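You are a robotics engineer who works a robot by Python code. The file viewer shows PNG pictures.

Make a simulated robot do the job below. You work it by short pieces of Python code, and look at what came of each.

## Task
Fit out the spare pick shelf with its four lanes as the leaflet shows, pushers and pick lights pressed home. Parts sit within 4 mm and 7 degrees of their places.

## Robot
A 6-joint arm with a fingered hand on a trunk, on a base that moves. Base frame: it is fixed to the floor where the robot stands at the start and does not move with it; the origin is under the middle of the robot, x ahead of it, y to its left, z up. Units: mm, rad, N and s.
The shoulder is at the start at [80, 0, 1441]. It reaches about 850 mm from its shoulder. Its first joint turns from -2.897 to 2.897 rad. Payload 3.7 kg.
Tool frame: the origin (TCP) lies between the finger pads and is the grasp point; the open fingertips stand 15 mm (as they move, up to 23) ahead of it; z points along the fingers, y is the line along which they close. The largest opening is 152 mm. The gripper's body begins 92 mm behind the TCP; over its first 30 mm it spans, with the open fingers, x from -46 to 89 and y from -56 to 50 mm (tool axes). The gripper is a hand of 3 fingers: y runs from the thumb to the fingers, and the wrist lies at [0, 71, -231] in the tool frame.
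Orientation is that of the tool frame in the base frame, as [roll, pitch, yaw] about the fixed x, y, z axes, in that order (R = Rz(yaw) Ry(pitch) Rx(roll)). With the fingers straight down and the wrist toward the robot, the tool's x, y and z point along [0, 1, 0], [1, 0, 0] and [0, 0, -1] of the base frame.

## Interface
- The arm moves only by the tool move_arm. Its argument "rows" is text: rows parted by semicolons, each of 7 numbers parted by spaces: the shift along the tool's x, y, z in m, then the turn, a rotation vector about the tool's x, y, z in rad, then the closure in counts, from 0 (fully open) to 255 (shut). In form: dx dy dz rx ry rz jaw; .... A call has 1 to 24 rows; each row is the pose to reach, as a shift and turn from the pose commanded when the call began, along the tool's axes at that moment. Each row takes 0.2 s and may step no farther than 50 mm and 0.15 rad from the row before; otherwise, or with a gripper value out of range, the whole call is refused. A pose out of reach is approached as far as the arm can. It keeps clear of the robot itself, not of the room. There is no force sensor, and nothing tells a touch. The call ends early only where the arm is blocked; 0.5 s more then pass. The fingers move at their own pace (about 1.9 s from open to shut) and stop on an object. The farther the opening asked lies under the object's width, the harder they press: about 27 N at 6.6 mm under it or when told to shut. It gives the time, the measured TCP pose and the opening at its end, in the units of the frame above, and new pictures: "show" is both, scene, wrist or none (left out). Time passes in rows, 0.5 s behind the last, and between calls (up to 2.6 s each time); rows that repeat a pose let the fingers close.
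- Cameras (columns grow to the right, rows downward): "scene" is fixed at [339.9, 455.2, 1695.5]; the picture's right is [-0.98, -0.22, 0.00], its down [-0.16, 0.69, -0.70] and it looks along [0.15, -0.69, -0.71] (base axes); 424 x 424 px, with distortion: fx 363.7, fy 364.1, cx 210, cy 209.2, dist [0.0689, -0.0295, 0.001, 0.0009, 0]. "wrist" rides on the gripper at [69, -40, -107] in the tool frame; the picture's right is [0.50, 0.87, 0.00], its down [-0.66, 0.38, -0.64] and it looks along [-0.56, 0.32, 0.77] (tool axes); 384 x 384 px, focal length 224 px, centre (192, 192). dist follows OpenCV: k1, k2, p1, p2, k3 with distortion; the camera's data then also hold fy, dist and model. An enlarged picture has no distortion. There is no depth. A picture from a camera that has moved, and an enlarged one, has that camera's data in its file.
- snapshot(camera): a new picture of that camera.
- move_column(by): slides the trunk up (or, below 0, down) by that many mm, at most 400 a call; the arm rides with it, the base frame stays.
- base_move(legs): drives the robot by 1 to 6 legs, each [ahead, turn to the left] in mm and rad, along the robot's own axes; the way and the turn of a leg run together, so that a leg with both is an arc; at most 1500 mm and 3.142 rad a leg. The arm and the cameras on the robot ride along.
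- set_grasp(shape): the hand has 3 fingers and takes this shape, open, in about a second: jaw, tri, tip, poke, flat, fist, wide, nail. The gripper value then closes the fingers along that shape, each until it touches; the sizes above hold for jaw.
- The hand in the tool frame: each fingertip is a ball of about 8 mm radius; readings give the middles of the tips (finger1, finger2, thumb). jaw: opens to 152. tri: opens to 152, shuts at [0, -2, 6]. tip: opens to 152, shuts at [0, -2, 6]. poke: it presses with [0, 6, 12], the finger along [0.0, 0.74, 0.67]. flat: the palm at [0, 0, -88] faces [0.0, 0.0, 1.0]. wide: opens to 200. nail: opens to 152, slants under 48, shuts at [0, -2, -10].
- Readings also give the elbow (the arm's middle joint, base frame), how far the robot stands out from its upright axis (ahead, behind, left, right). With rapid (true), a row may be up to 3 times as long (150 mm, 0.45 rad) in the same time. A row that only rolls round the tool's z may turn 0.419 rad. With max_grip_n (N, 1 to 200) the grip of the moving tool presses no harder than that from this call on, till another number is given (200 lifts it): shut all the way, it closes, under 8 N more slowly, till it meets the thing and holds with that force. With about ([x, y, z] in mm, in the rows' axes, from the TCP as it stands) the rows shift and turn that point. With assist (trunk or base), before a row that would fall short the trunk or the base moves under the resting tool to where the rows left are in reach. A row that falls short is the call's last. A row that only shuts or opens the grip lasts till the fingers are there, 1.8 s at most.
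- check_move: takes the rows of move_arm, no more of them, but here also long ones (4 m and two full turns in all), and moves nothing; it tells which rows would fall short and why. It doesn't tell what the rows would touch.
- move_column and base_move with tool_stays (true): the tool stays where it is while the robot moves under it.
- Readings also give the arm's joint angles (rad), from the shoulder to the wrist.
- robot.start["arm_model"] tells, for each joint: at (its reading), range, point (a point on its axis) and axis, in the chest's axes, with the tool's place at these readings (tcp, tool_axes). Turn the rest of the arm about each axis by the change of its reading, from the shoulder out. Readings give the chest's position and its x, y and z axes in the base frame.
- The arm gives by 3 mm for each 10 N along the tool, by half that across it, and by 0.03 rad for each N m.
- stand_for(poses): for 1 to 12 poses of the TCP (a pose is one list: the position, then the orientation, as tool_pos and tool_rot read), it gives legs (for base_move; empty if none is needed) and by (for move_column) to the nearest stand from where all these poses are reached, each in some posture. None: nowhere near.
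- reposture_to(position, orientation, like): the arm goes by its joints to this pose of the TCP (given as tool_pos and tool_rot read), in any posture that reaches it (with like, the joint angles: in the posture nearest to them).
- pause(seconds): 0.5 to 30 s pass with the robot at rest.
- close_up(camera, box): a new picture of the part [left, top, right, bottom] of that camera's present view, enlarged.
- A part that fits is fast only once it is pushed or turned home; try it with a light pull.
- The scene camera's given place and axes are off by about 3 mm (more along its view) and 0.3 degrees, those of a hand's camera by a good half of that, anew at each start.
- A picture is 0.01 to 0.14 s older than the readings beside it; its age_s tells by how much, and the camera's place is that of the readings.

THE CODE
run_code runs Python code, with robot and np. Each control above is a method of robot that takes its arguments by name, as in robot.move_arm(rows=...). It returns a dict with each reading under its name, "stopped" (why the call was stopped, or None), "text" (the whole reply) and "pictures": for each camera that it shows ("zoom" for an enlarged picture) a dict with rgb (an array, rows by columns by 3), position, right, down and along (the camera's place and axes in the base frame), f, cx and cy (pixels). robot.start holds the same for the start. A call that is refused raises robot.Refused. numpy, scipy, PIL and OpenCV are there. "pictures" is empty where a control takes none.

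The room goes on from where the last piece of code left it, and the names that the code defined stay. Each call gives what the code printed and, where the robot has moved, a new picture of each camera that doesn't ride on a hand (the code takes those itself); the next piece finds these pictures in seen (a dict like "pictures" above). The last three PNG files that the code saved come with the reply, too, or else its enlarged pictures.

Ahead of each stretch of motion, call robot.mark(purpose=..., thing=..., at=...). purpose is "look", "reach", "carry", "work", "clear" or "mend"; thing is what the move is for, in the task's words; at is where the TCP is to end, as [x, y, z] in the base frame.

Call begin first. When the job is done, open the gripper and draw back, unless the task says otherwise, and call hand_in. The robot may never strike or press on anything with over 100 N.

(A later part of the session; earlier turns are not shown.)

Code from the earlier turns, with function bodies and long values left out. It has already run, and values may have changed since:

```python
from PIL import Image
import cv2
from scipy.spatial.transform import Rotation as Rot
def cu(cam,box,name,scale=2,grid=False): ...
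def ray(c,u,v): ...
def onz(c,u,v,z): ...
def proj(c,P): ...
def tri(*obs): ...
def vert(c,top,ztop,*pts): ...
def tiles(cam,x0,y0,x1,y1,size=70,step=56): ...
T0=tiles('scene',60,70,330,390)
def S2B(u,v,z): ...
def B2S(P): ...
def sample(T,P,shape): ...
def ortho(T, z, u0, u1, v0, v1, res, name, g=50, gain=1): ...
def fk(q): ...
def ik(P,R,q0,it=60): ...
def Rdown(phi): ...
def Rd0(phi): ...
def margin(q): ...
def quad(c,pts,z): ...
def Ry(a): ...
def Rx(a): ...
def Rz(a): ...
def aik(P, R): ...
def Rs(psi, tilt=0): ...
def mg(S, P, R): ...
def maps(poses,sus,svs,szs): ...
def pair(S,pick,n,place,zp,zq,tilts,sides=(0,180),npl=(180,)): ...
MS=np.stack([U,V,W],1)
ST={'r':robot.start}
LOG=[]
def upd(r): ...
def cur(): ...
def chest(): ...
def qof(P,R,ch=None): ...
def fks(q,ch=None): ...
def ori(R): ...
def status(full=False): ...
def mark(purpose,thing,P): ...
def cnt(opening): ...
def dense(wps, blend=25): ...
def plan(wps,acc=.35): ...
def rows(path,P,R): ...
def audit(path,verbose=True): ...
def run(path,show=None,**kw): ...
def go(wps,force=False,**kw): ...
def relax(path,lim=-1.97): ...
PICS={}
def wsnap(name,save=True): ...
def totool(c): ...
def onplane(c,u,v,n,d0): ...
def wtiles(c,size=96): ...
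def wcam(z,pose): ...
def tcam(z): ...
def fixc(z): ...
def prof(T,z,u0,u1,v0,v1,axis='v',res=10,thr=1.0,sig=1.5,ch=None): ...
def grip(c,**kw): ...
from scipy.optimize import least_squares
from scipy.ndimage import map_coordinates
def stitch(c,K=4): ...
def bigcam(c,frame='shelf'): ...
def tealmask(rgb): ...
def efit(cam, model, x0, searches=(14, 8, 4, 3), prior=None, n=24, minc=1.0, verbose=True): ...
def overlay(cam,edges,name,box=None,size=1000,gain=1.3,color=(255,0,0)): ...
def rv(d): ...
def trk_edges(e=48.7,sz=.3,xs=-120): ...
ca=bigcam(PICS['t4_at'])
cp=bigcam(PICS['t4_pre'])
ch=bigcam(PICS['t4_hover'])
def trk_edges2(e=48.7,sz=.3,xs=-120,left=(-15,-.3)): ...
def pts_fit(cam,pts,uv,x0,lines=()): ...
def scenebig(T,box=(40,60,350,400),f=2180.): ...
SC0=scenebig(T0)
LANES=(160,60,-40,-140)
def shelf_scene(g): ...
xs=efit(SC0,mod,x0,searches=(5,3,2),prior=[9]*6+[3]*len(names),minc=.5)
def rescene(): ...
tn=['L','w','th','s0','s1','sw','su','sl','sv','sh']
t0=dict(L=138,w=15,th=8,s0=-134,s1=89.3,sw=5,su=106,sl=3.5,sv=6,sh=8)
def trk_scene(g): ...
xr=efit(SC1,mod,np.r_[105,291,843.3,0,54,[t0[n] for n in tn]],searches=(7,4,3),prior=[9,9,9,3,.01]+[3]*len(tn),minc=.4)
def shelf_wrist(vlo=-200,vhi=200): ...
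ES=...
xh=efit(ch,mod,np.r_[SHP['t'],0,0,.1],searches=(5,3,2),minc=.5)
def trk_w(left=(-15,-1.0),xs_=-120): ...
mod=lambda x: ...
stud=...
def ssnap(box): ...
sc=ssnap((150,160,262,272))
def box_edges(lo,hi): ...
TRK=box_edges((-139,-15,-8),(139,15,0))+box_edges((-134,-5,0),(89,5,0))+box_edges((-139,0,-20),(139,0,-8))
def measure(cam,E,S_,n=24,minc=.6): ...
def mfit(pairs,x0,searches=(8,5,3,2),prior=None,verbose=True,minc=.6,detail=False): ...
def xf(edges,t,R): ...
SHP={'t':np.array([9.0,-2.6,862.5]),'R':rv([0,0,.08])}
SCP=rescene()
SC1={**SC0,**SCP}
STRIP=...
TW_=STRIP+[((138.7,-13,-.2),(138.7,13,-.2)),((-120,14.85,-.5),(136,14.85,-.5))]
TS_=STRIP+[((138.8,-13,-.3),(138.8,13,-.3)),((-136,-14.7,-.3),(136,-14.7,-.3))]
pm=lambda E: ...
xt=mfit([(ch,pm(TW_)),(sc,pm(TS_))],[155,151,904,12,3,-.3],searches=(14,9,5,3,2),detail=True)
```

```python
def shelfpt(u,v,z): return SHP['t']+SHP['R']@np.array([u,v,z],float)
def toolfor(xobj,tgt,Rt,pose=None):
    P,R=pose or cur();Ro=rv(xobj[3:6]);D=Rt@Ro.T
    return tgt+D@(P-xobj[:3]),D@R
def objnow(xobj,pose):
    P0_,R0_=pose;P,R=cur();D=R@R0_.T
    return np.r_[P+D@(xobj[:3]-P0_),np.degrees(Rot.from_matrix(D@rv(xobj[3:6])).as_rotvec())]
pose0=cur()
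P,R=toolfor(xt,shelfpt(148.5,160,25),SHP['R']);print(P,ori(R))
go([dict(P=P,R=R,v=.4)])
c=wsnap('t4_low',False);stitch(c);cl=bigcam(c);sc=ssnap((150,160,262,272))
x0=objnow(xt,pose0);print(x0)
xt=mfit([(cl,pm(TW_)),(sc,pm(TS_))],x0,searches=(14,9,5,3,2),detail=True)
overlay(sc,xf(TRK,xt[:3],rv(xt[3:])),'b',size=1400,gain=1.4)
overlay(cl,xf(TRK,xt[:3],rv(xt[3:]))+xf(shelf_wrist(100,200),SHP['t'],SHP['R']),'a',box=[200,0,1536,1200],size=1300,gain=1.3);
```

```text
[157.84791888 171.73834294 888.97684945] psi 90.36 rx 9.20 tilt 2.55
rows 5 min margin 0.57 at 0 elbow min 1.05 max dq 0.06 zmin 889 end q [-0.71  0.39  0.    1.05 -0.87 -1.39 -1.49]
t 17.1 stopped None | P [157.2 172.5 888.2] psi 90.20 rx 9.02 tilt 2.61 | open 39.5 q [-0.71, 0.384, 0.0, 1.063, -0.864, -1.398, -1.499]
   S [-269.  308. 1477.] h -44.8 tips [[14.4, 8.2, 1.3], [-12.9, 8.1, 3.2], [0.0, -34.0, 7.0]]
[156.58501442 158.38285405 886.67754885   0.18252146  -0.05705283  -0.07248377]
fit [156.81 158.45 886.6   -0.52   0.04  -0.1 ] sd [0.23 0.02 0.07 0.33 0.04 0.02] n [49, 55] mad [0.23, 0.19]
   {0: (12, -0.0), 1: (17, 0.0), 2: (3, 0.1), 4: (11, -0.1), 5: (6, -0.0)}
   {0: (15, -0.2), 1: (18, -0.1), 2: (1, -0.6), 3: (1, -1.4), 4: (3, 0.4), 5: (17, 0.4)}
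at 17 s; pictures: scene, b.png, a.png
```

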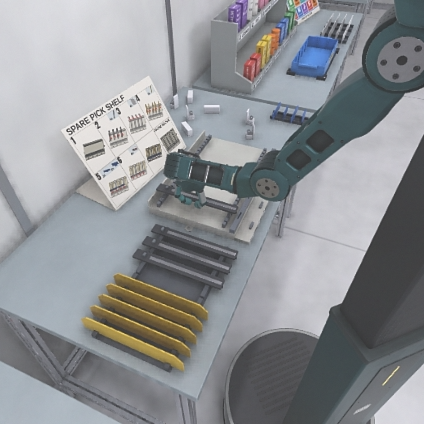

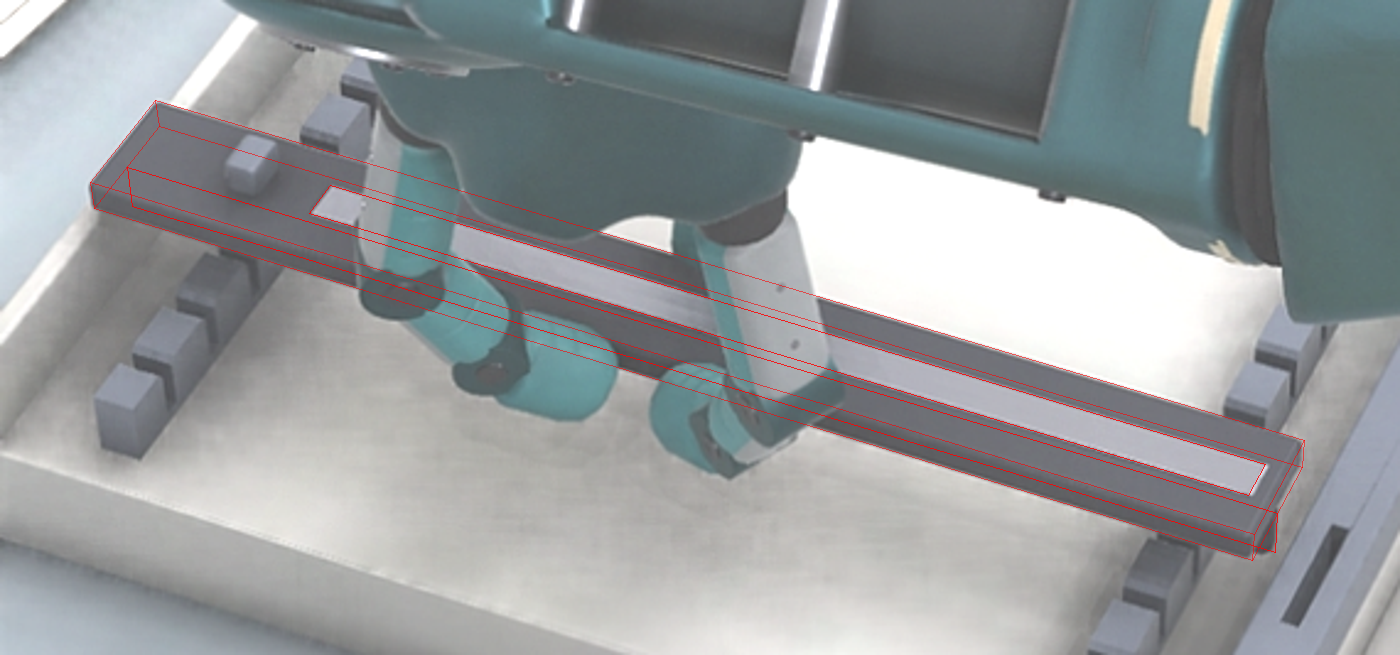

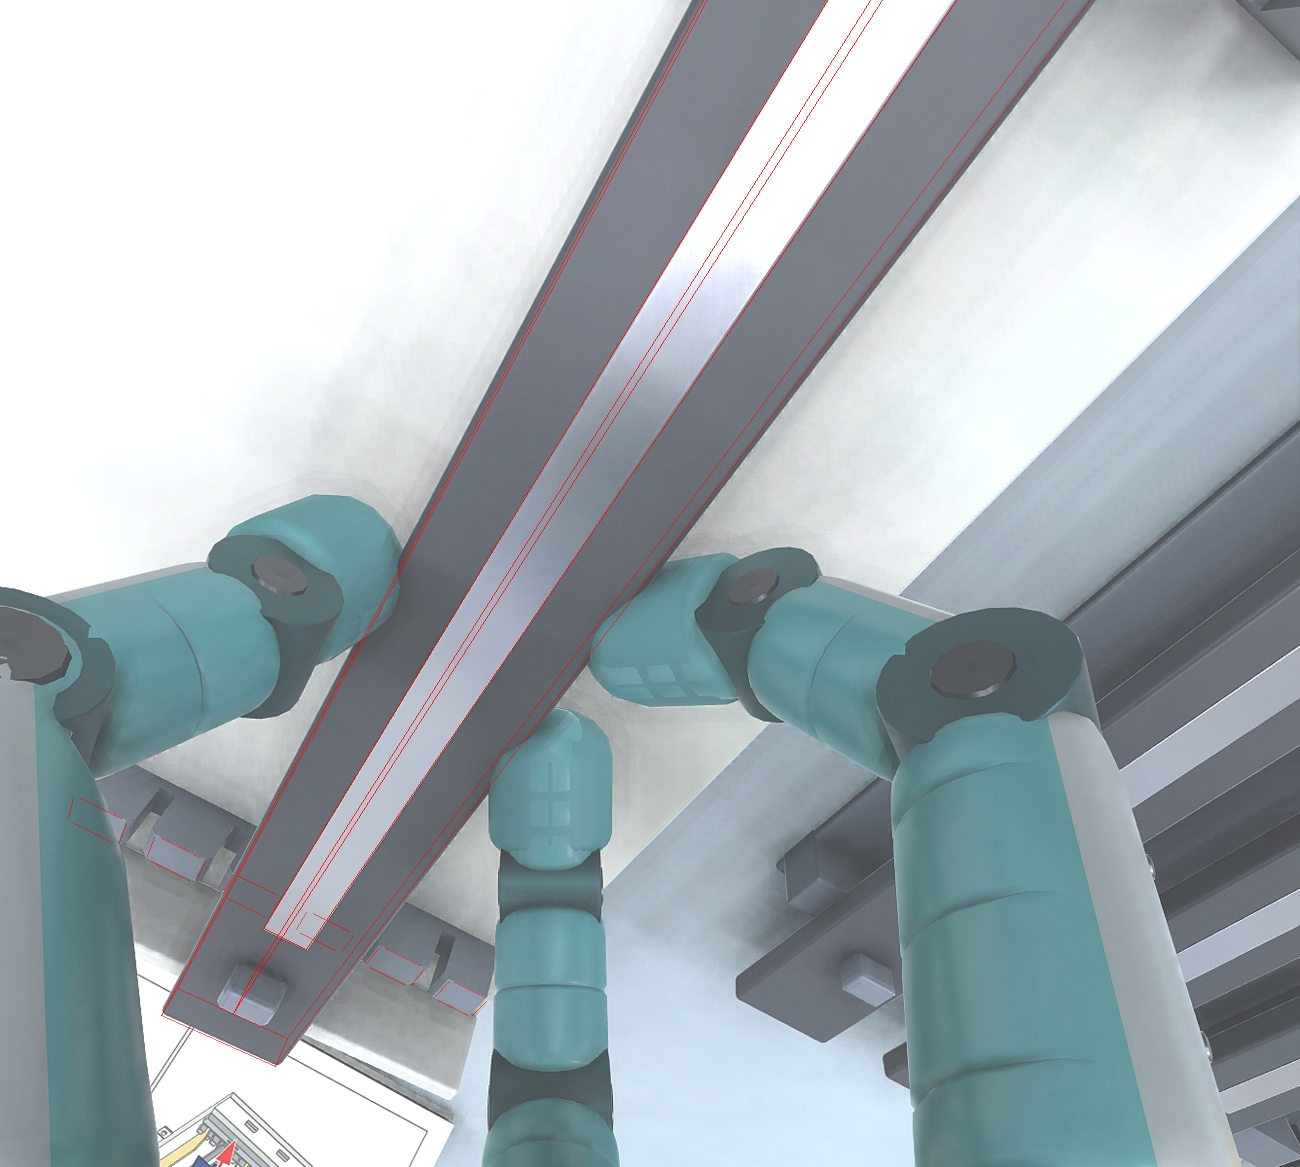

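```python
pose0=cur()
P1,R=toolfor(xt,shelfpt(148.5,160,21.5),SHP['R']);P2,_=toolfor(xt,shelfpt(148.5,160,7.8),SHP['R']);print(P2,ori(R))
go([dict(P=P1,R=R,v=.12,b=1),dict(P=P2,v=.12)])
c=wsnap('t4_in',False);stitch(c);cl=bigcam(c);sc=ssnap((150,160,262,272))
x0=objnow(xt,pose0);print(x0)
xt=mfit([(cl,pm(TW_)),(sc,pm(TS_))],x0,searches=(14,9,5,3,2),detail=True)
overlay(sc,xf(TRK,xt[:3],rv(xt[3:])),'b',size=1400,gain=1.4);
```

```text
[157.61045138 171.65362441 872.02859996] psi 90.37 rx 8.50 tilt 2.65
rows 4 min margin 0.63 at 0 elbow min 0.96 max dq 0.03 zmin 872 end q [-0.7   0.41  0.    0.96 -0.87 -1.34 -1.44]
t 18.4 stopped None | P [157.5 171.2 873.9] psi 90.20 rx 9.02 tilt 2.61 | open 39.7 q [-0.707, 0.407, 0.0, 0.963, -0.876, -1.346, -1.44]
   S [-269.  308. 1477.] h -44.8 tips [[14.4, 8.2, 1.3], [-12.9, 8.1, 3.2], [0.0, -34.0, 7.0]]
[157.15476743 157.18852529 872.29943807  -0.52099247   0.03926376  -0.09523136]
fit [157.15 157.2  871.67   0.08  -0.86   0.01] sd [0.23 0.02 0.1  0.36 0.05 0.02] n [49, 38] mad [0.28, 0.5]
   {0: (18, 0.2), 1: (15, 0.2), 4: (11, 0.1), 5: (5, -1.4)}
   {0: (11, -0.2), 1: (12, -0.3), 3: (2, -0.2), 4: (3, -0.2), 5: (10, -0.1)}
at 18 s; pictures: scene, b.png
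```

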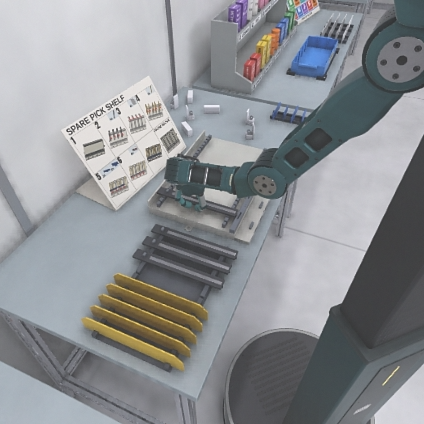

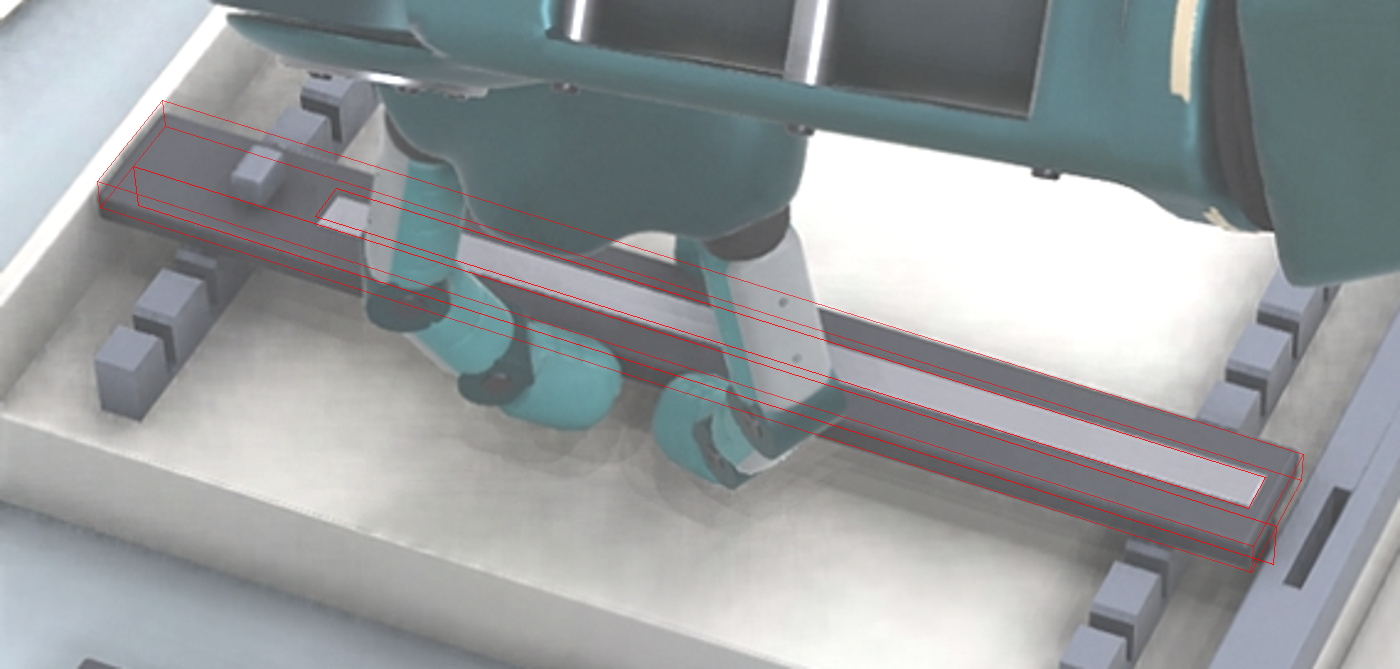

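```python
mark('clear','track',(155,180,905))
grip(cnt(66))
P,R=cur()
mark('reach','track',(105,407,845))
go([dict(P=P+[0,3,34],R=R,v=.6,b=16),dict(P=(110,370,906),R=Rs(90),jaw=cnt(50),b=25),dict(P=(105,407,878),v=.5)])
c=wsnap('t3_pre',False);stitch(c);cl=bigcam(c);sc=ssnap((150,160,262,272))
TS2=TS_
xt=mfit([(sc,lambda x:xf(TS_,np.array([x[0],157.6,x[1]]),rv([0,x[2],.08])))],[157.2,871,0],searches=(9,5,3,2),detail=True)
overlay(sc,xf(TRK,np.array([xt[0],157.6,xt[1]]),rv([0,xt[2],.08])),'b',size=1400,gain=1.4);
x3=mfit([(cl,pm(TW_)),(SC1,pm(TS_))],[105,399.3,842.5,0,0,.1],searches=(14,9,5,3,2),detail=True)
overlay(cl,xf(TRK,x3[:3],rv(x3[3:])),'a',box=[0,0,1536,1536],size=1000,gain=1.3);
print(B2S(c['position'])-cl['position'], np.degrees(Rot.from_matrix(MS.T@np.stack([c[k] for k in('right','down','along')],1)@np.stack([cl[k] for k in('right','down','along')],1).T).as_rotvec()))
```

```text
t 19.9 stopped None | P [157.4 171.1 874.1] psi 90.20 rx 9.02 tilt 2.61 | open 67.8 q [-0.707, 0.407, 0.0, 0.965, -0.876, -1.346, -1.44]
   S [-269.  308. 1477.] h -44.8 tips [[36.3, 21.4, 5.9], [-36.2, 21.1, 6.0], [0.1, -41.8, 5.6]]
rows 10 min margin 0.21 at 6 elbow min 1.01 max dq 0.12 zmin 878 end q [-1.21  0.36  0.    1.11 -0.64 -1.76 -1.17]
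t 22.3 stopped None | P [103.2 407.  877.7] psi 90.27 rx -0.09 tilt -0.06 | open 50.4 q [-1.206, 0.356, 0.0, 1.121, -0.637, -1.763, -1.183]
   S [-269.  308. 1477.] h -44.8 tips [[29.1, 17.3, 6.2], [-29.0, 17.2, 6.3], [0.3, -32.2, 5.5]]
fit [158.57 871.35   0.01] sd [0.31 0.11 0.11] n [45] mad [0.36]
   {0: (12, -0.4), 1: (13, -0.1), 3: (1, -0.5), 4: (2, 0.2), 5: (17, 0.4)}
fit [104.95 399.21 842.2    0.07  -0.18   0.06] sd [0.15 0.02 0.07 0.35 0.04 0.02] n [60, 72] mad [0.18, 0.31]
   {0: (17, 0.0), 1: (19, 0.2), 2: (3, 0.1), 4: (10, -0.0), 5: (11, -1.5)}
   {0: (23, -0.3), 1: (24, -0.1), 2: (2, -0.5), 3: (2, -0.5), 4: (4, 0.4), 5: (17, 1.6)}
[ 2.69395243 -0.15905832  0.7946153 ] [ 0.15961517 -0.00801829  0.03633251]
at 22 s; pictures: scene, b.png, a.png
```

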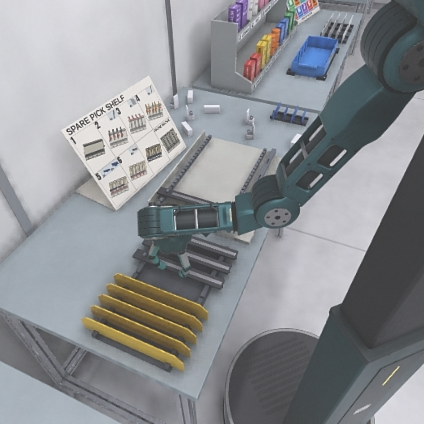

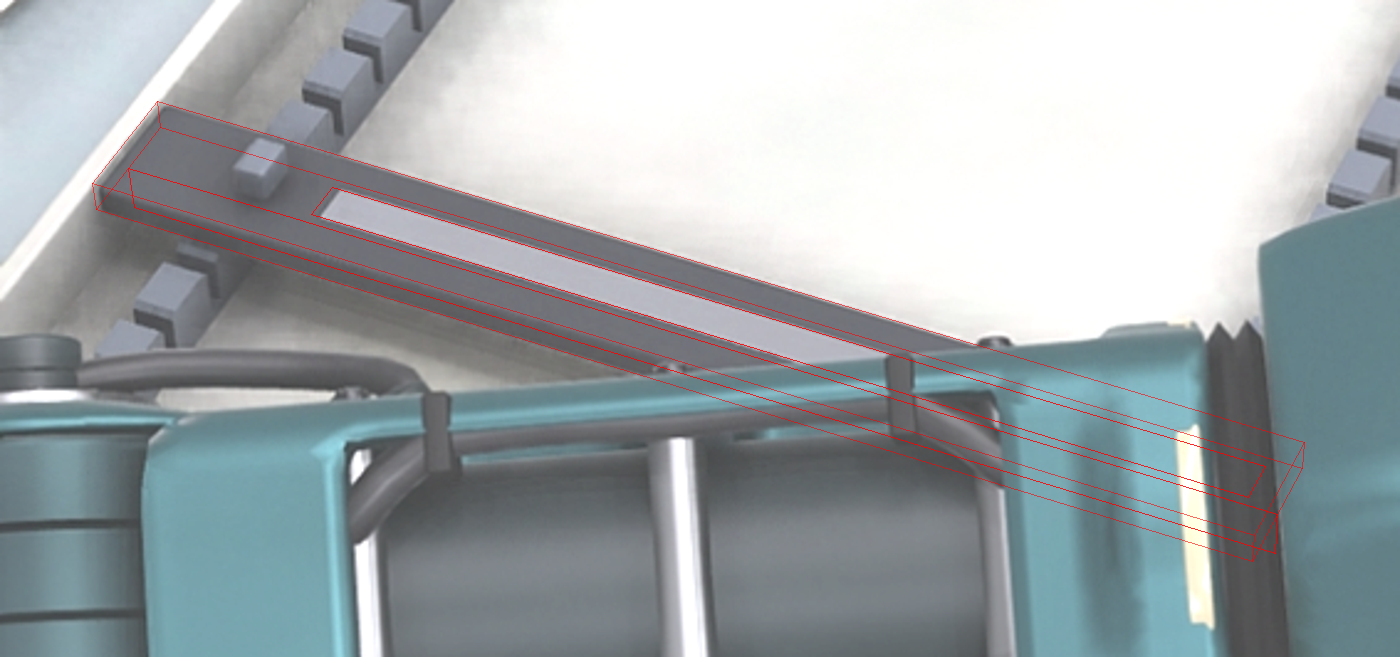

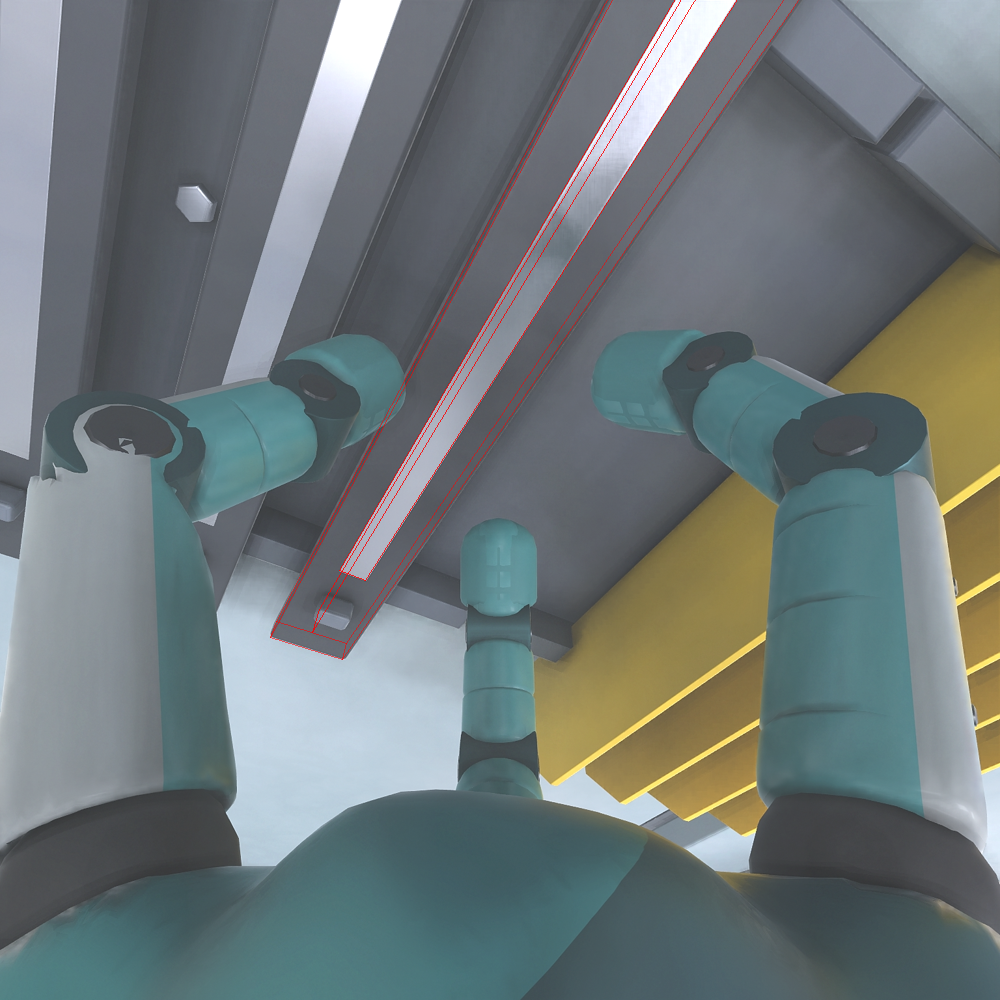

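```python
go([dict(P=(105,407.8,862),R=Rs(90),jaw=cnt(54),v=.4,b=8),dict(P=(105,407.8,844.3),v=.3)])
grip(cnt(39),max_grip_n=20)
c=wsnap('t3_grip')
```

```text
rows 4 min margin 0.27 at 0 elbow min 0.90 max dq 0.08 zmin 844 end q [-1.21  0.41  0.    0.9  -0.63 -1.63 -1.07]
t 23.6 stopped None | P [104.7 406.3 844.7] psi 90.27 rx -0.21 tilt -0.06 | open 53.8 q [-1.206, 0.401, 0.0, 0.918, -0.625, -1.634, -1.089]
   S [-269.  308. 1477.] h -44.8 tips [[31.3, 17.5, 6.9], [-31.2, 17.7, 6.9], [-0.5, -34.4, 7.0]]
t 24.9 stopped None | P [104.8 408.5 845.3] psi 90.21 rx -0.38 tilt -0.11 | open 41.4 q [-1.208, 0.403, 0.0, 0.916, -0.623, -1.634, -1.087]
   S [-269.  308. 1477.] h -44.8 tips [[17.4, 9.4, 2.9], [-16.8, 9.6, 3.2], [-0.4, -30.7, 6.3]]
at 25 s; pictures: scene, w.png
```

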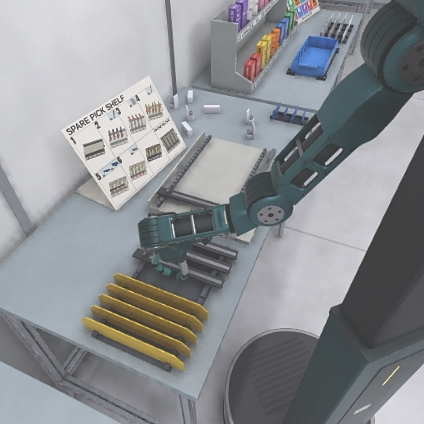

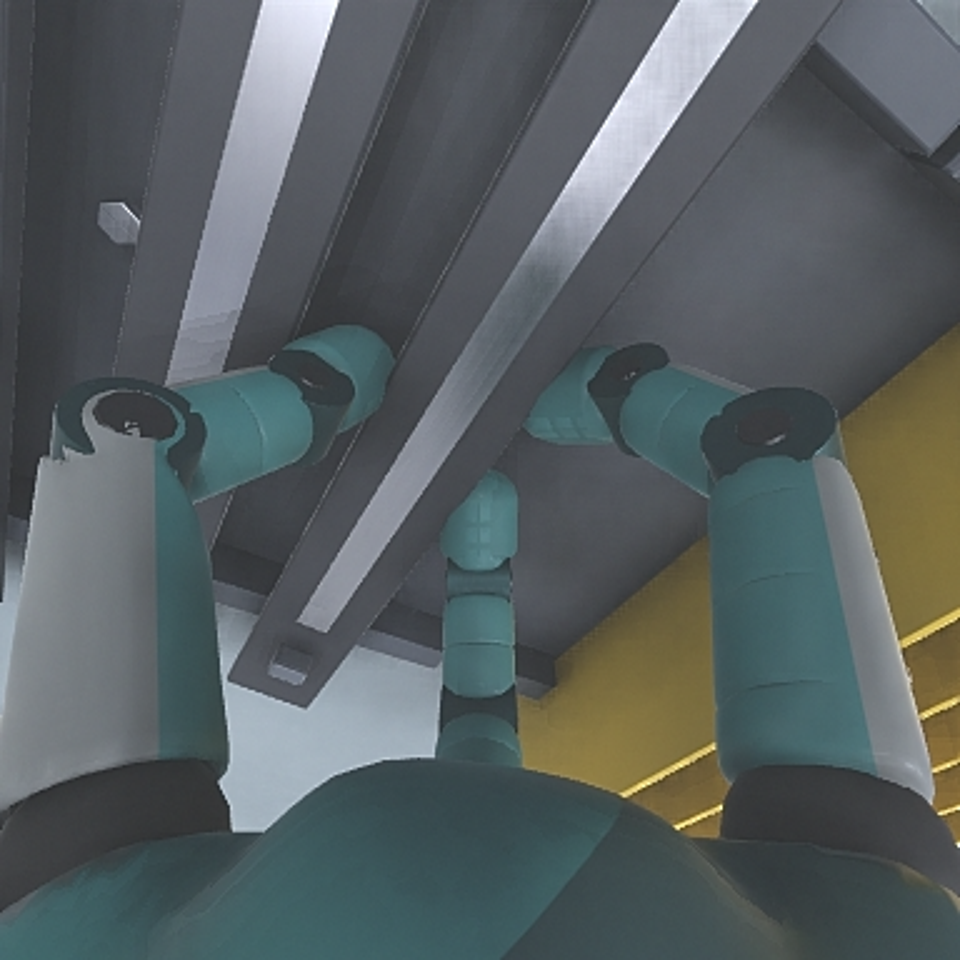

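```python
mark('carry','track',(157.5,72,873))
P,R=cur();RTL=Rx(np.radians(-9))@Rs(90)
go([dict(P=P+[0,0,22],R=R,v=.35,b=3),dict(P=(108,398,912),v=.7,b=22),dict(P=(150,105,916),R=RTL,b=20),dict(P=(157,72,900),v=.5)])
def trkfit(name,lane,x0,box=(150,135,275,260)):
    global cl,sc
    c=wsnap(name,False);stitch(c);cl=bigcam(c);sc=ssnap(box)
    x=mfit([(cl,pm(TW_))],x0,searches=(30,18,9),prior=[1,1,.3,1,1,1],verbose=False)
    x=mfit([(cl,pm(TW_)),(sc,pm(TS_))],x,searches=(14,9,5,3,2),detail=True)
    overlay(sc,xf(TRK,x[:3],rv(x[3:])),'b',size=1300,gain=1.3)
    overlay(cl,xf(TRK,x[:3],rv(x[3:]))+xf(shelf_wrist(lane-60,lane+80),SHP['t'],SHP['R']),'a',box=[200,0,1536,1200],size=1200,gain=1.1)
    return x
P,R=cur()
xt=trkfit('t3_hover',60,np.r_[P+[0,-12,0],0,0,0])
```

```text
rows 13 min margin 0.17 at 3 elbow min 0.92 max dq 0.13 zmin 853 end q [-0.49  0.49  0.    0.92 -0.87 -1.24 -1.64]
t 28.0 stopped None | P [157.8  69.8 901.1] psi 89.81 rx 9.09 tilt 0.00 | open 41.6 q [-0.483, 0.492, 0.0, 0.929, -0.866, -1.25, -1.649]
   S [-269.  308. 1477.] h -44.8 tips [[17.9, 11.1, 4.5], [-17.6, 9.7, 4.1], [-0.4, -30.7, 6.3]]
fit [160.4   60.02 899.76  -6.62  -0.41  -0.2 ] sd [0.24 0.02 0.08 0.38 0.05 0.02] n [46, 51] mad [0.37, 0.15]
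   {0: (17, -0.1), 1: (15, 0.8), 2: (3, -0.2), 4: (10, 0.2), 5: (1, -2.1)}
   {0: (17, -0.1), 1: (17, -0.1), 3: (1, -0.5), 5: (16, 0.2)}
at 28 s; pictures: scene, b.png, a.png
```

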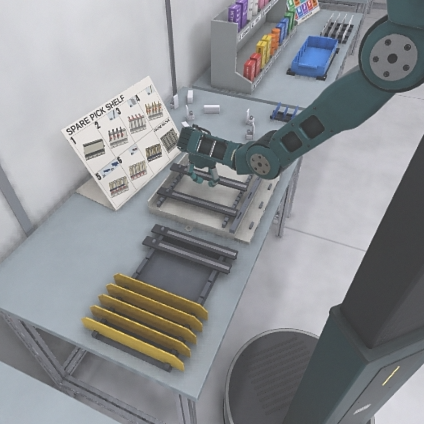

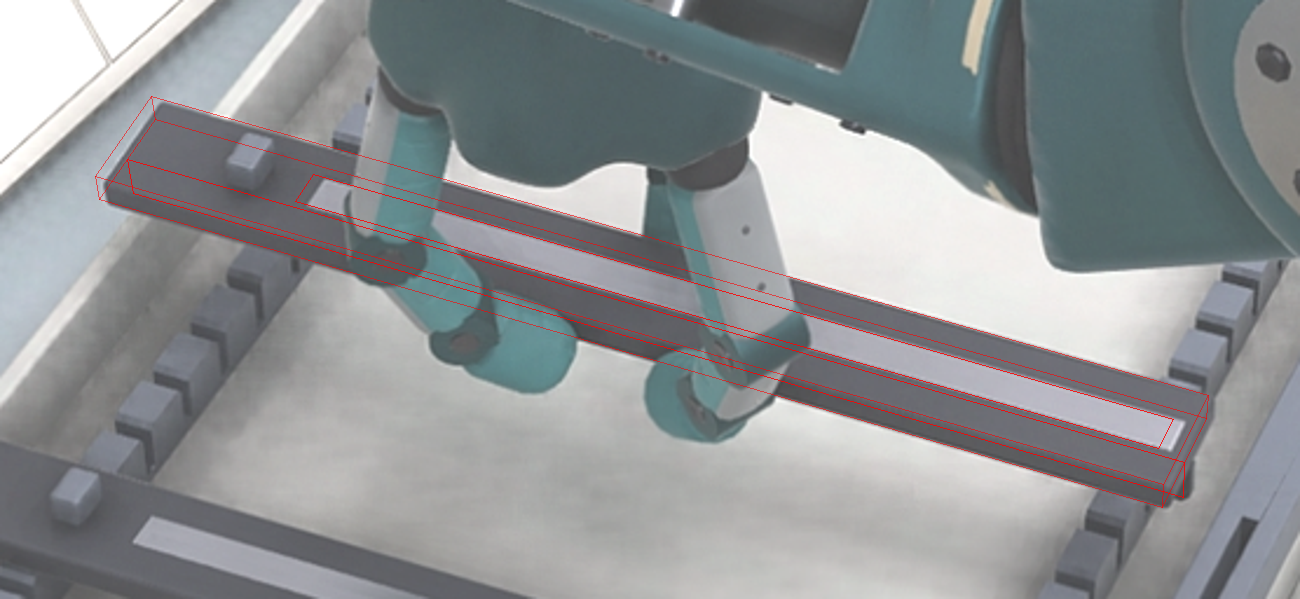

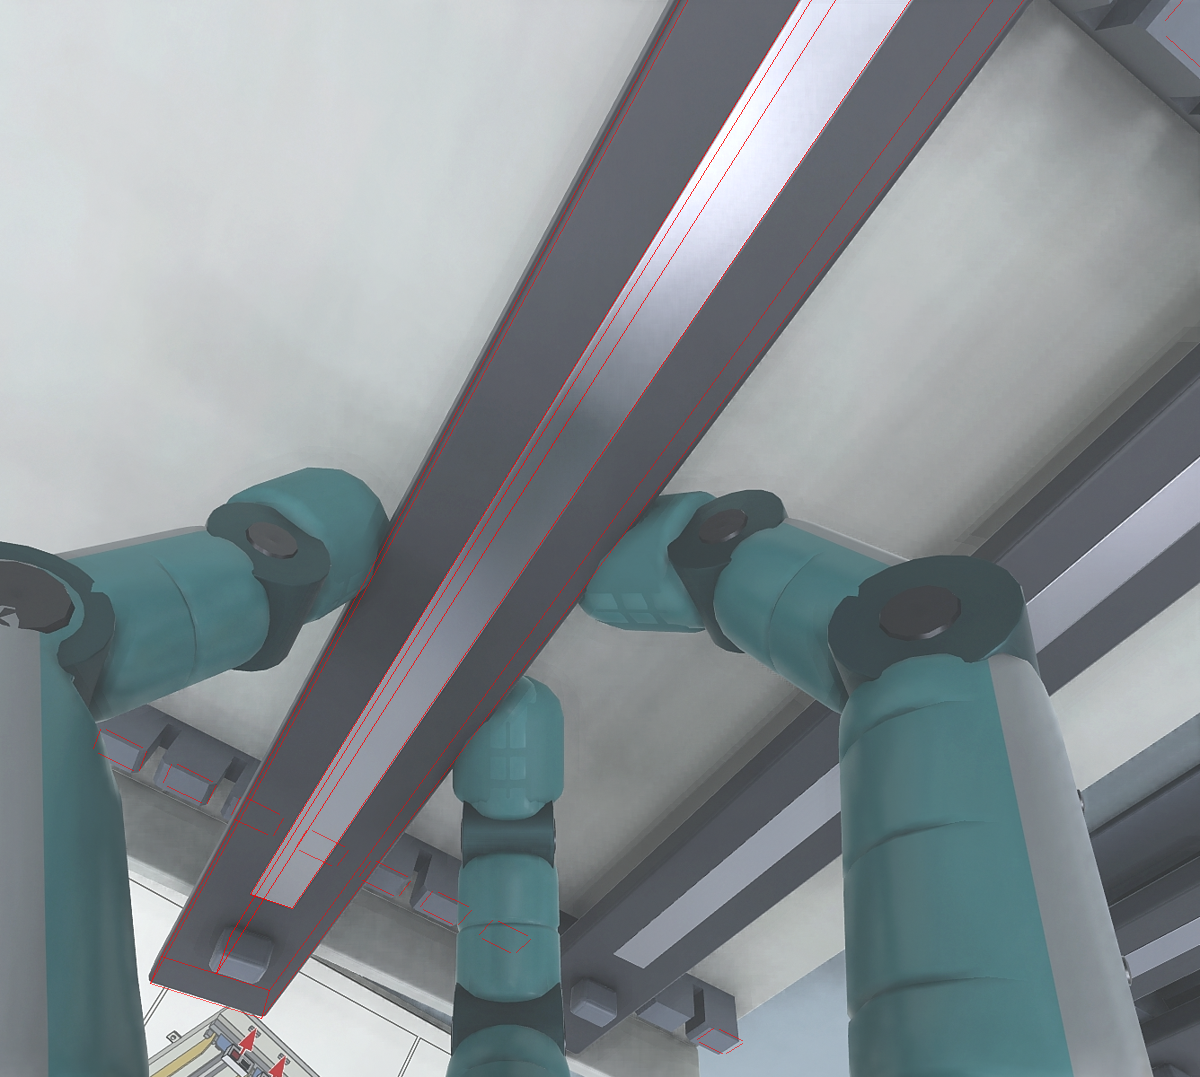

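```python
def hidden(o,P,boxes):
    h=np.zeros(len(P),bool)
    for t,R,lo,hi in boxes:
        a=R.T@(o-t);d=(P-t)@R-a;d=np.where(np.abs(d)<1e-9,1e-9,d)
        t1=(np.array(lo)-a)/d;t2=(np.array(hi)-a)/d
        tn=np.minimum(t1,t2).max(1);tf=np.maximum(t1,t2).min(1)
        h|=(tn<tf)&(tn<.995)&(tf>0)
    return h
def visible(cam,E,boxes,seg=12):
    out=[];H_,W_=cam['rgb'].shape[:2]
    for e in E:
        a,b=np.array(e[0],float),np.array(e[1],float);n=max(1,int(np.linalg.norm(b-a)/seg))
        P=a+np.linspace(0,1,n+1)[:,None]*(b-a);q=proj(cam,P)
        ok=~hidden(cam['position'],P,boxes)&((P-cam['position'])@cam['along']>10)
        ins=(q[:,0]>0)&(q[:,0]<W_)&(q[:,1]>0)&(q[:,1]<H_)
        out+=[(P[i],P[i+1])+tuple(e[2:]) for i in range(n) if ok[i] and ok[i+1] and (ins[i] or ins[i+1])]
    return out
def shelf_all():
    E=[]
    for u in (27.5,257.5):
        for k in range(-11,11):
            v=20*k+10;lo=max(v-6.45,-215) if k>-11 else -215;hi=v+6.45 if k<10 else 215
            ins=(u+5,v,0)
            E+=[((u+10,lo+1.2,0),(u+10,hi-1.2,0)),((u,lo+1.2,0),(u,hi-1.2,0)),((u+1,lo,0),(u+9,lo,0)),((u+1,hi,0),(u+9,hi,0))]
    return E
def rail_all():
    E=[((7.5,-222,0),(7.5,222,0)),((-7.5,-222,0),(-7.5,222,0))]
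    for v in LANES: E+=[((2.1,v-14.5,0),(2.1,v+14.5,0)),((-2.1,v-14.5,0),(-2.1,v+14.5,0)),((-1.6,v+15.7,0),(1.6,v+15.7,0)),((-1.6,v-15.7,0),(1.6,v-15.7,0))]
    return E
PLACED=[]   # occluding boxes
def obox(x,lo,hi,g=1.5): return (np.array(x[:3]),rv(x[3:6]),np.array(lo)-g,np.array(hi)+g)
def refine(c,boxes=(),extra=(),searches=(12,7,4,2),prior=(1.2,1.2,1.0,.12,.12,.12),name=None):
    c.setdefault('pose_read',c['pose']);c['pose']=c['pose_read'];cam=bigcam(c);P,R=c['pose']
    E=visible(cam,xf(shelf_all()+rail_all(),SHP['t'],SHP['R'])+list(extra),list(boxes)+PLACED)
    mod=lambda x:xf(E,P+x[:3]-rv(x[3:])@P,rv(x[3:]))
    x=mfit([(cam,mod)],np.zeros(6),searches=searches,prior=np.array(prior)*2)
    D=rv(x[3:]);c['pose']=(P-D.T@x[:3],D.T@R)
    cam2=bigcam(c);cam2['gray'],cam2['mask']=cam['gray'],cam['mask'];cam2['E']=E
    return cam2
def trkbox(x): return obox(x,(-139,-15,-14),(139,15,1),2.5)
PLACED.append(trkbox([157.3,157.6,871.2,0,0,0]))
c=PICS['t3_hover']
cl=refine(c,[trkbox(xt)])
xt=mfit([(cl,pm(TW_)),(sc,pm(TS_))],xt+[-3,1,1,0,0,0],searches=(14,9,5,3,2),detail=True)
overlay(sc,xf(TRK,xt[:3],rv(xt[3:])),'b',size=1300,gain=1.3)
overlay(cl,xf(TRK,xt[:3],rv(xt[3:]))+cl['E'],'a',box=[200,0,1536,1200],size=1200,gain=1.1);
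```

```text
fit [ 1.03 -1.63  0.65 -0.12  0.02 -0.  ] sd [0.14 0.08 0.11 0.03 0.08 0.02] n [58] mad [0.08]
fit [157.04  61.47 901.    -6.43  -0.18  -0.28] sd [0.2  0.02 0.07 0.27 0.04 0.02] n [51, 55] mad [0.15, 0.31]
   {0: (13, 0.0), 1: (18, 0.1), 2: (3, 0.1), 4: (9, -0.1), 5: (8, -0.3)}
   {0: (15, -0.3), 1: (16, -0.2), 2: (2, -0.5), 3: (1, -0.5), 4: (3, 0.4), 5: (18, 0.5)}
at 28 s; pictures: b.png, a.png
```

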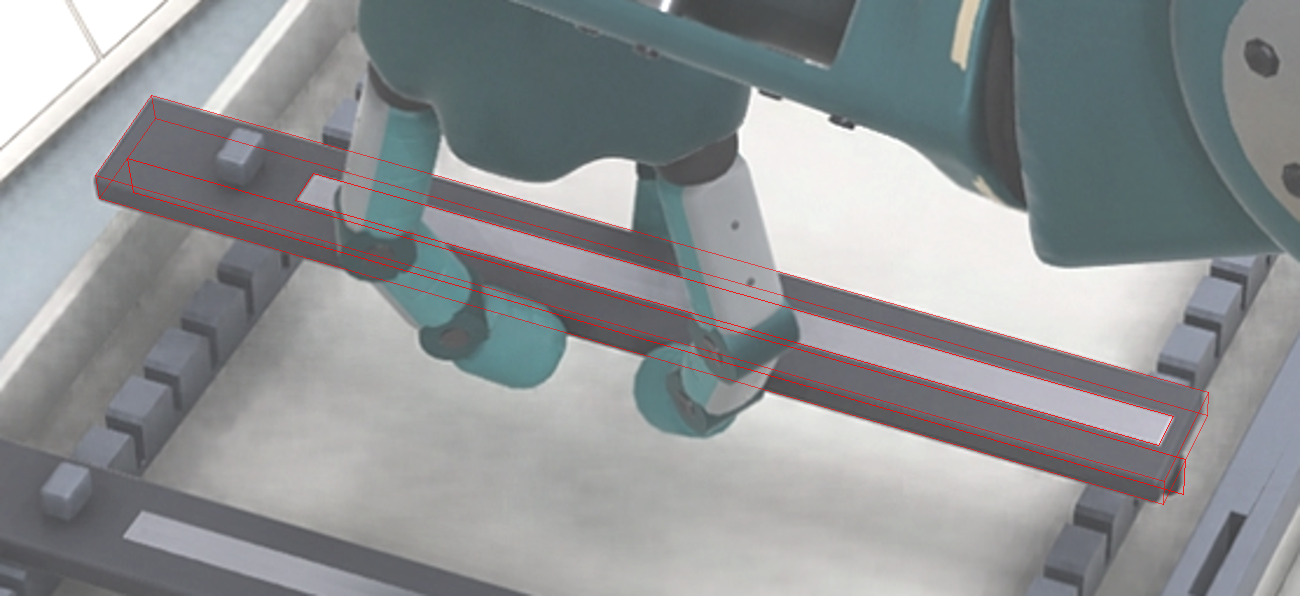

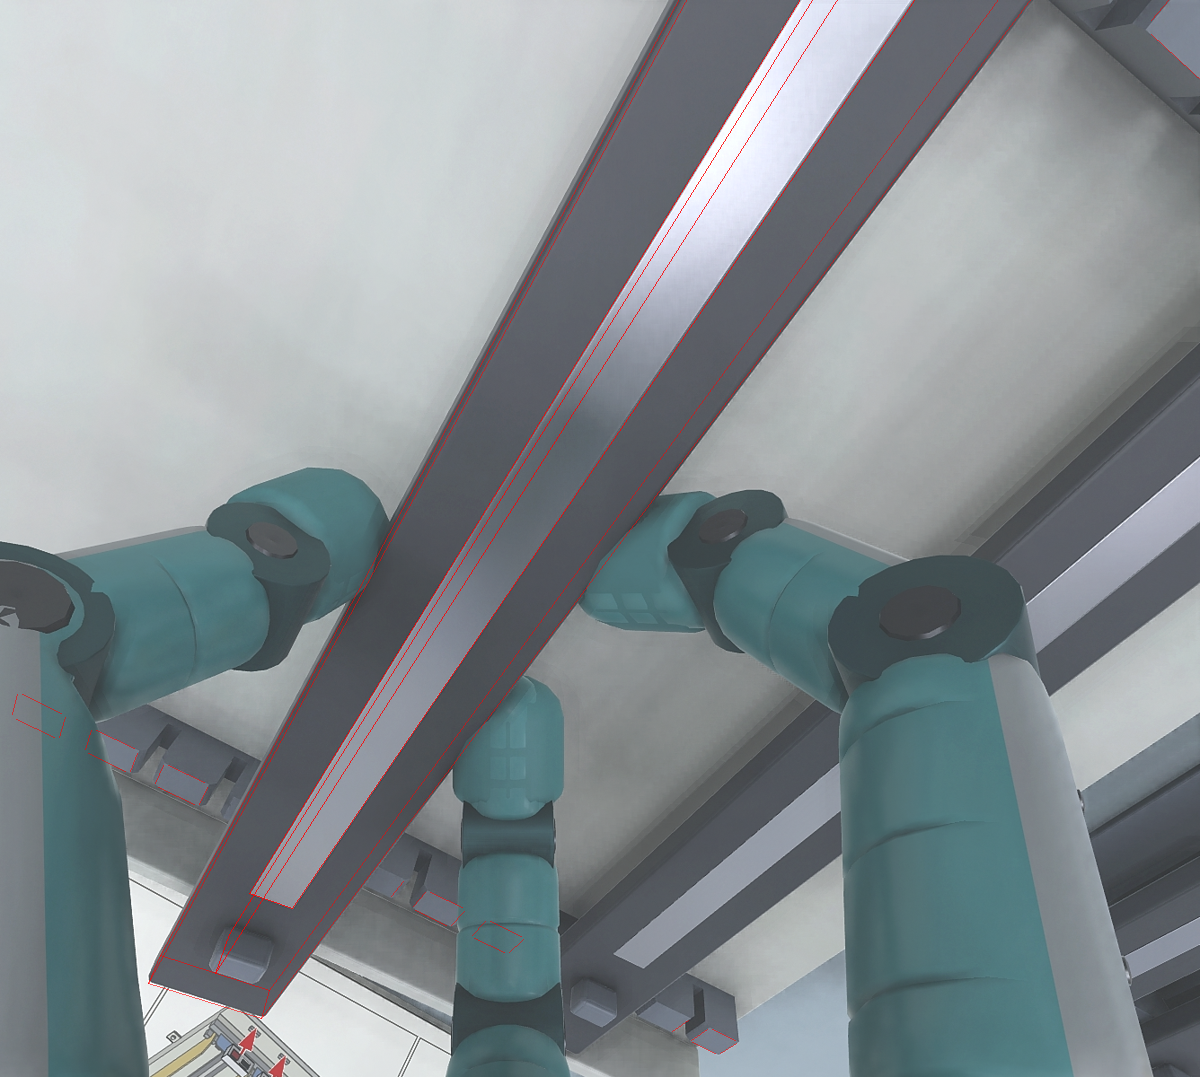

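```python
def upd(r):
    ST['r']=r; ST.pop('pose',None); LOG.append({k:v for k,v in r.items() if k not in('pictures','text')}); return r
def cur():
    if 'pose' in ST: return ST['pose']
    r=ST['r']; return B2S(r['tool_pos']), MS.T@Rot.from_euler('xyz',r['tool_rot']).as_matrix()
def trkfit(name,x0,box=(150,135,275,260),wide=False,pics=True):
    global cl,sc
    c=wsnap(name,False);stitch(c);sc=ssnap(box)
    if wide:
        x0=mfit([(bigcam(c),pm(TW_))],x0,searches=(30,18,9),prior=[1,1,.3,1,1,1],verbose=False)
    pr=c['pose'];cl=refine(c,[trkbox(x0)]);ST['pose']=c['pose'];x0=objnow(x0,pr)
    x=mfit([(cl,pm(TW_)),(sc,pm(TS_))],x0,searches=(16,10,5,3,2),detail=True)
    if pics:
        overlay(sc,xf(TRK,x[:3],rv(x[3:])),'b',size=1100,gain=1.3)
        overlay(cl,xf(TRK,x[:3],rv(x[3:]))+cl['E'],'a',box=[200,0,1536,1200],size=1000,gain=1.1)
    return x
ST['pose']=PICS['t3_hover']['pose'];pose0=cur()
P,R=toolfor(xt,shelfpt(148.5,60,24.5),SHP['R'])
go([dict(P=P,R=R,v=.3)])
xt=trkfit('t3_low',objnow(xt,pose0));print(shelfpt(148.5,60,8.5))
```

```text
rows 4 min margin 0.77 at 0 elbow min 0.82 max dq 0.04 zmin 888 end q [-0.42  0.54  0.    0.82 -0.75 -1.18 -1.7 ]
t 29.3 stopped None | P [157.4  66.5 888.1] psi 90.16 rx 2.90 tilt -0.06 | open 41.9 q [-0.426, 0.536, 0.0, 0.84, -0.759, -1.182, -1.702]
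   S [-269.  308. 1477.] h -44.8 tips [[18.5, 11.5, 3.8], [-17.6, 11.1, 4.0], [-0.4, -30.7, 6.3]]
fit [-0.1  -0.77  0.04 -0.07  0.01 -0.07] sd [0.16 0.23 0.32 0.05 0.16 0.08] n [33] mad [0.07]
fit [157.76  57.35 887.22  -0.17  -1.76   0.07] sd [0.19 0.02 0.06 0.25 0.04 0.02] n [52, 56] mad [0.2, 0.35]
   {0: (12, -0.0), 1: (18, 0.1), 2: (4, 0.4), 4: (11, -0.1), 5: (7, -0.4)}
   {0: (14, -0.4), 1: (18, -0.1), 2: (2, -0.7), 3: (2, -1.0), 4: (3, 0.1), 5: (17, 0.4)}
[157.41607947  57.60728656 871.        ]
at 29 s; pictures: scene, b.png, a.png
```

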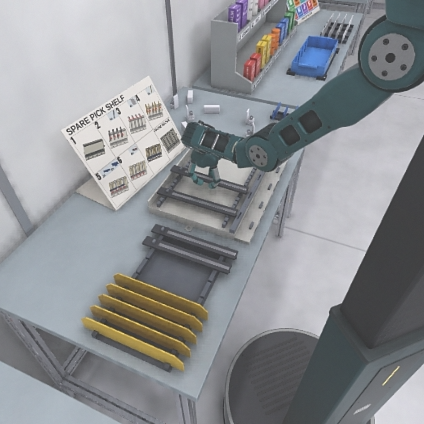

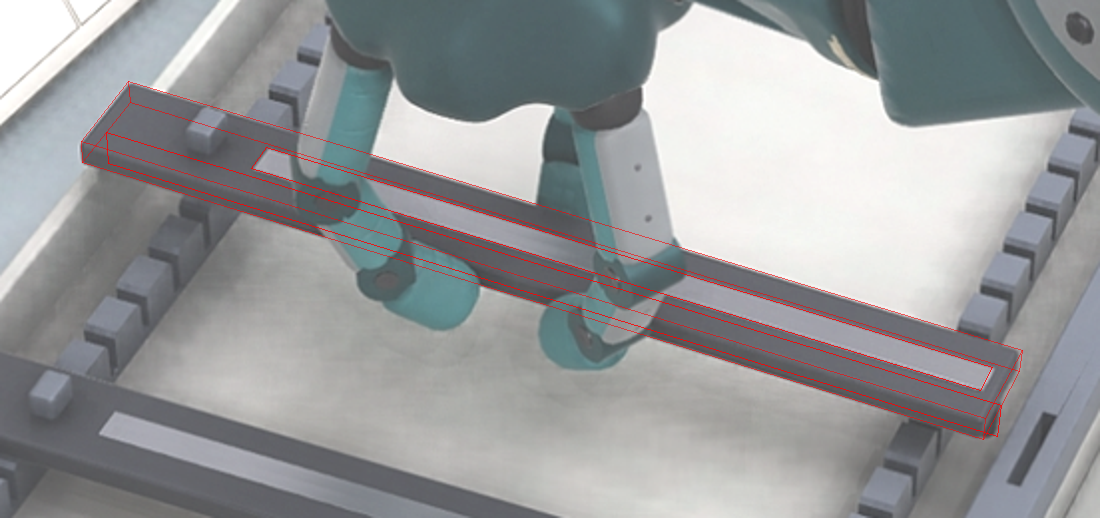

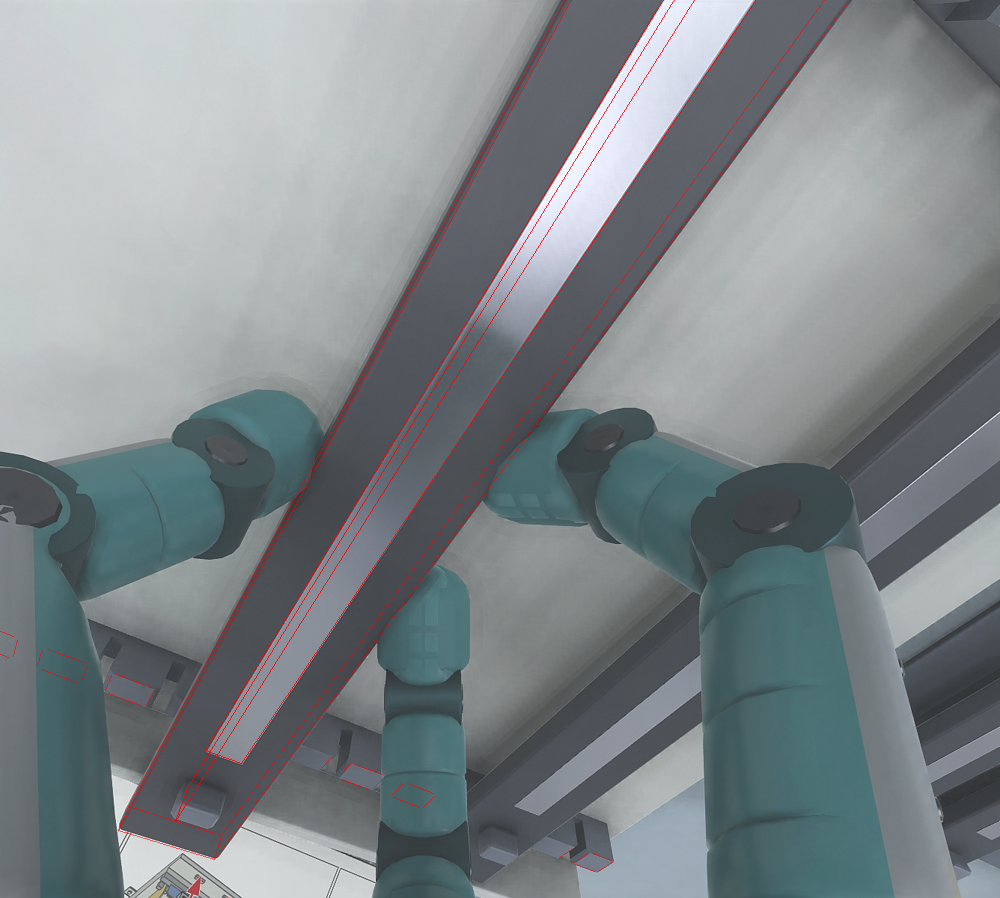

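```python
WALL=xf(box_edges((289.3,-225,-16),(294.5,225,9)),SHP['t'],SHP['R'])
q=proj(sc,np.array([[297,57,880]]))[0].astype(int)
Image.fromarray(sc['rgb']).crop([q[0]-110,q[1]-70,q[0]+70,q[1]+150]).resize((900,1100),Image.BICUBIC).point(lambda v:min(255,int(v*1.3))).save('a.png')
overlay(sc,xf(TRK,xt[:3],rv(xt[3:]))+WALL+xf(TRK,np.array([157.3,157.6,871.2]),SHP['R']),'b',box=[q[0]-110,q[1]-70,q[0]+70,q[1]+150],size=1100,gain=1.3)
overlay(bigcam(PICS['t3_hover']),WALL+xf(TRK,np.array([157.3,157.6,871.2]),SHP['R']),'c',box=[480,860,980,1160],size=1200,gain=1.3);
```

```text
at 29 s; pictures: a.png, b.png, c.png
```

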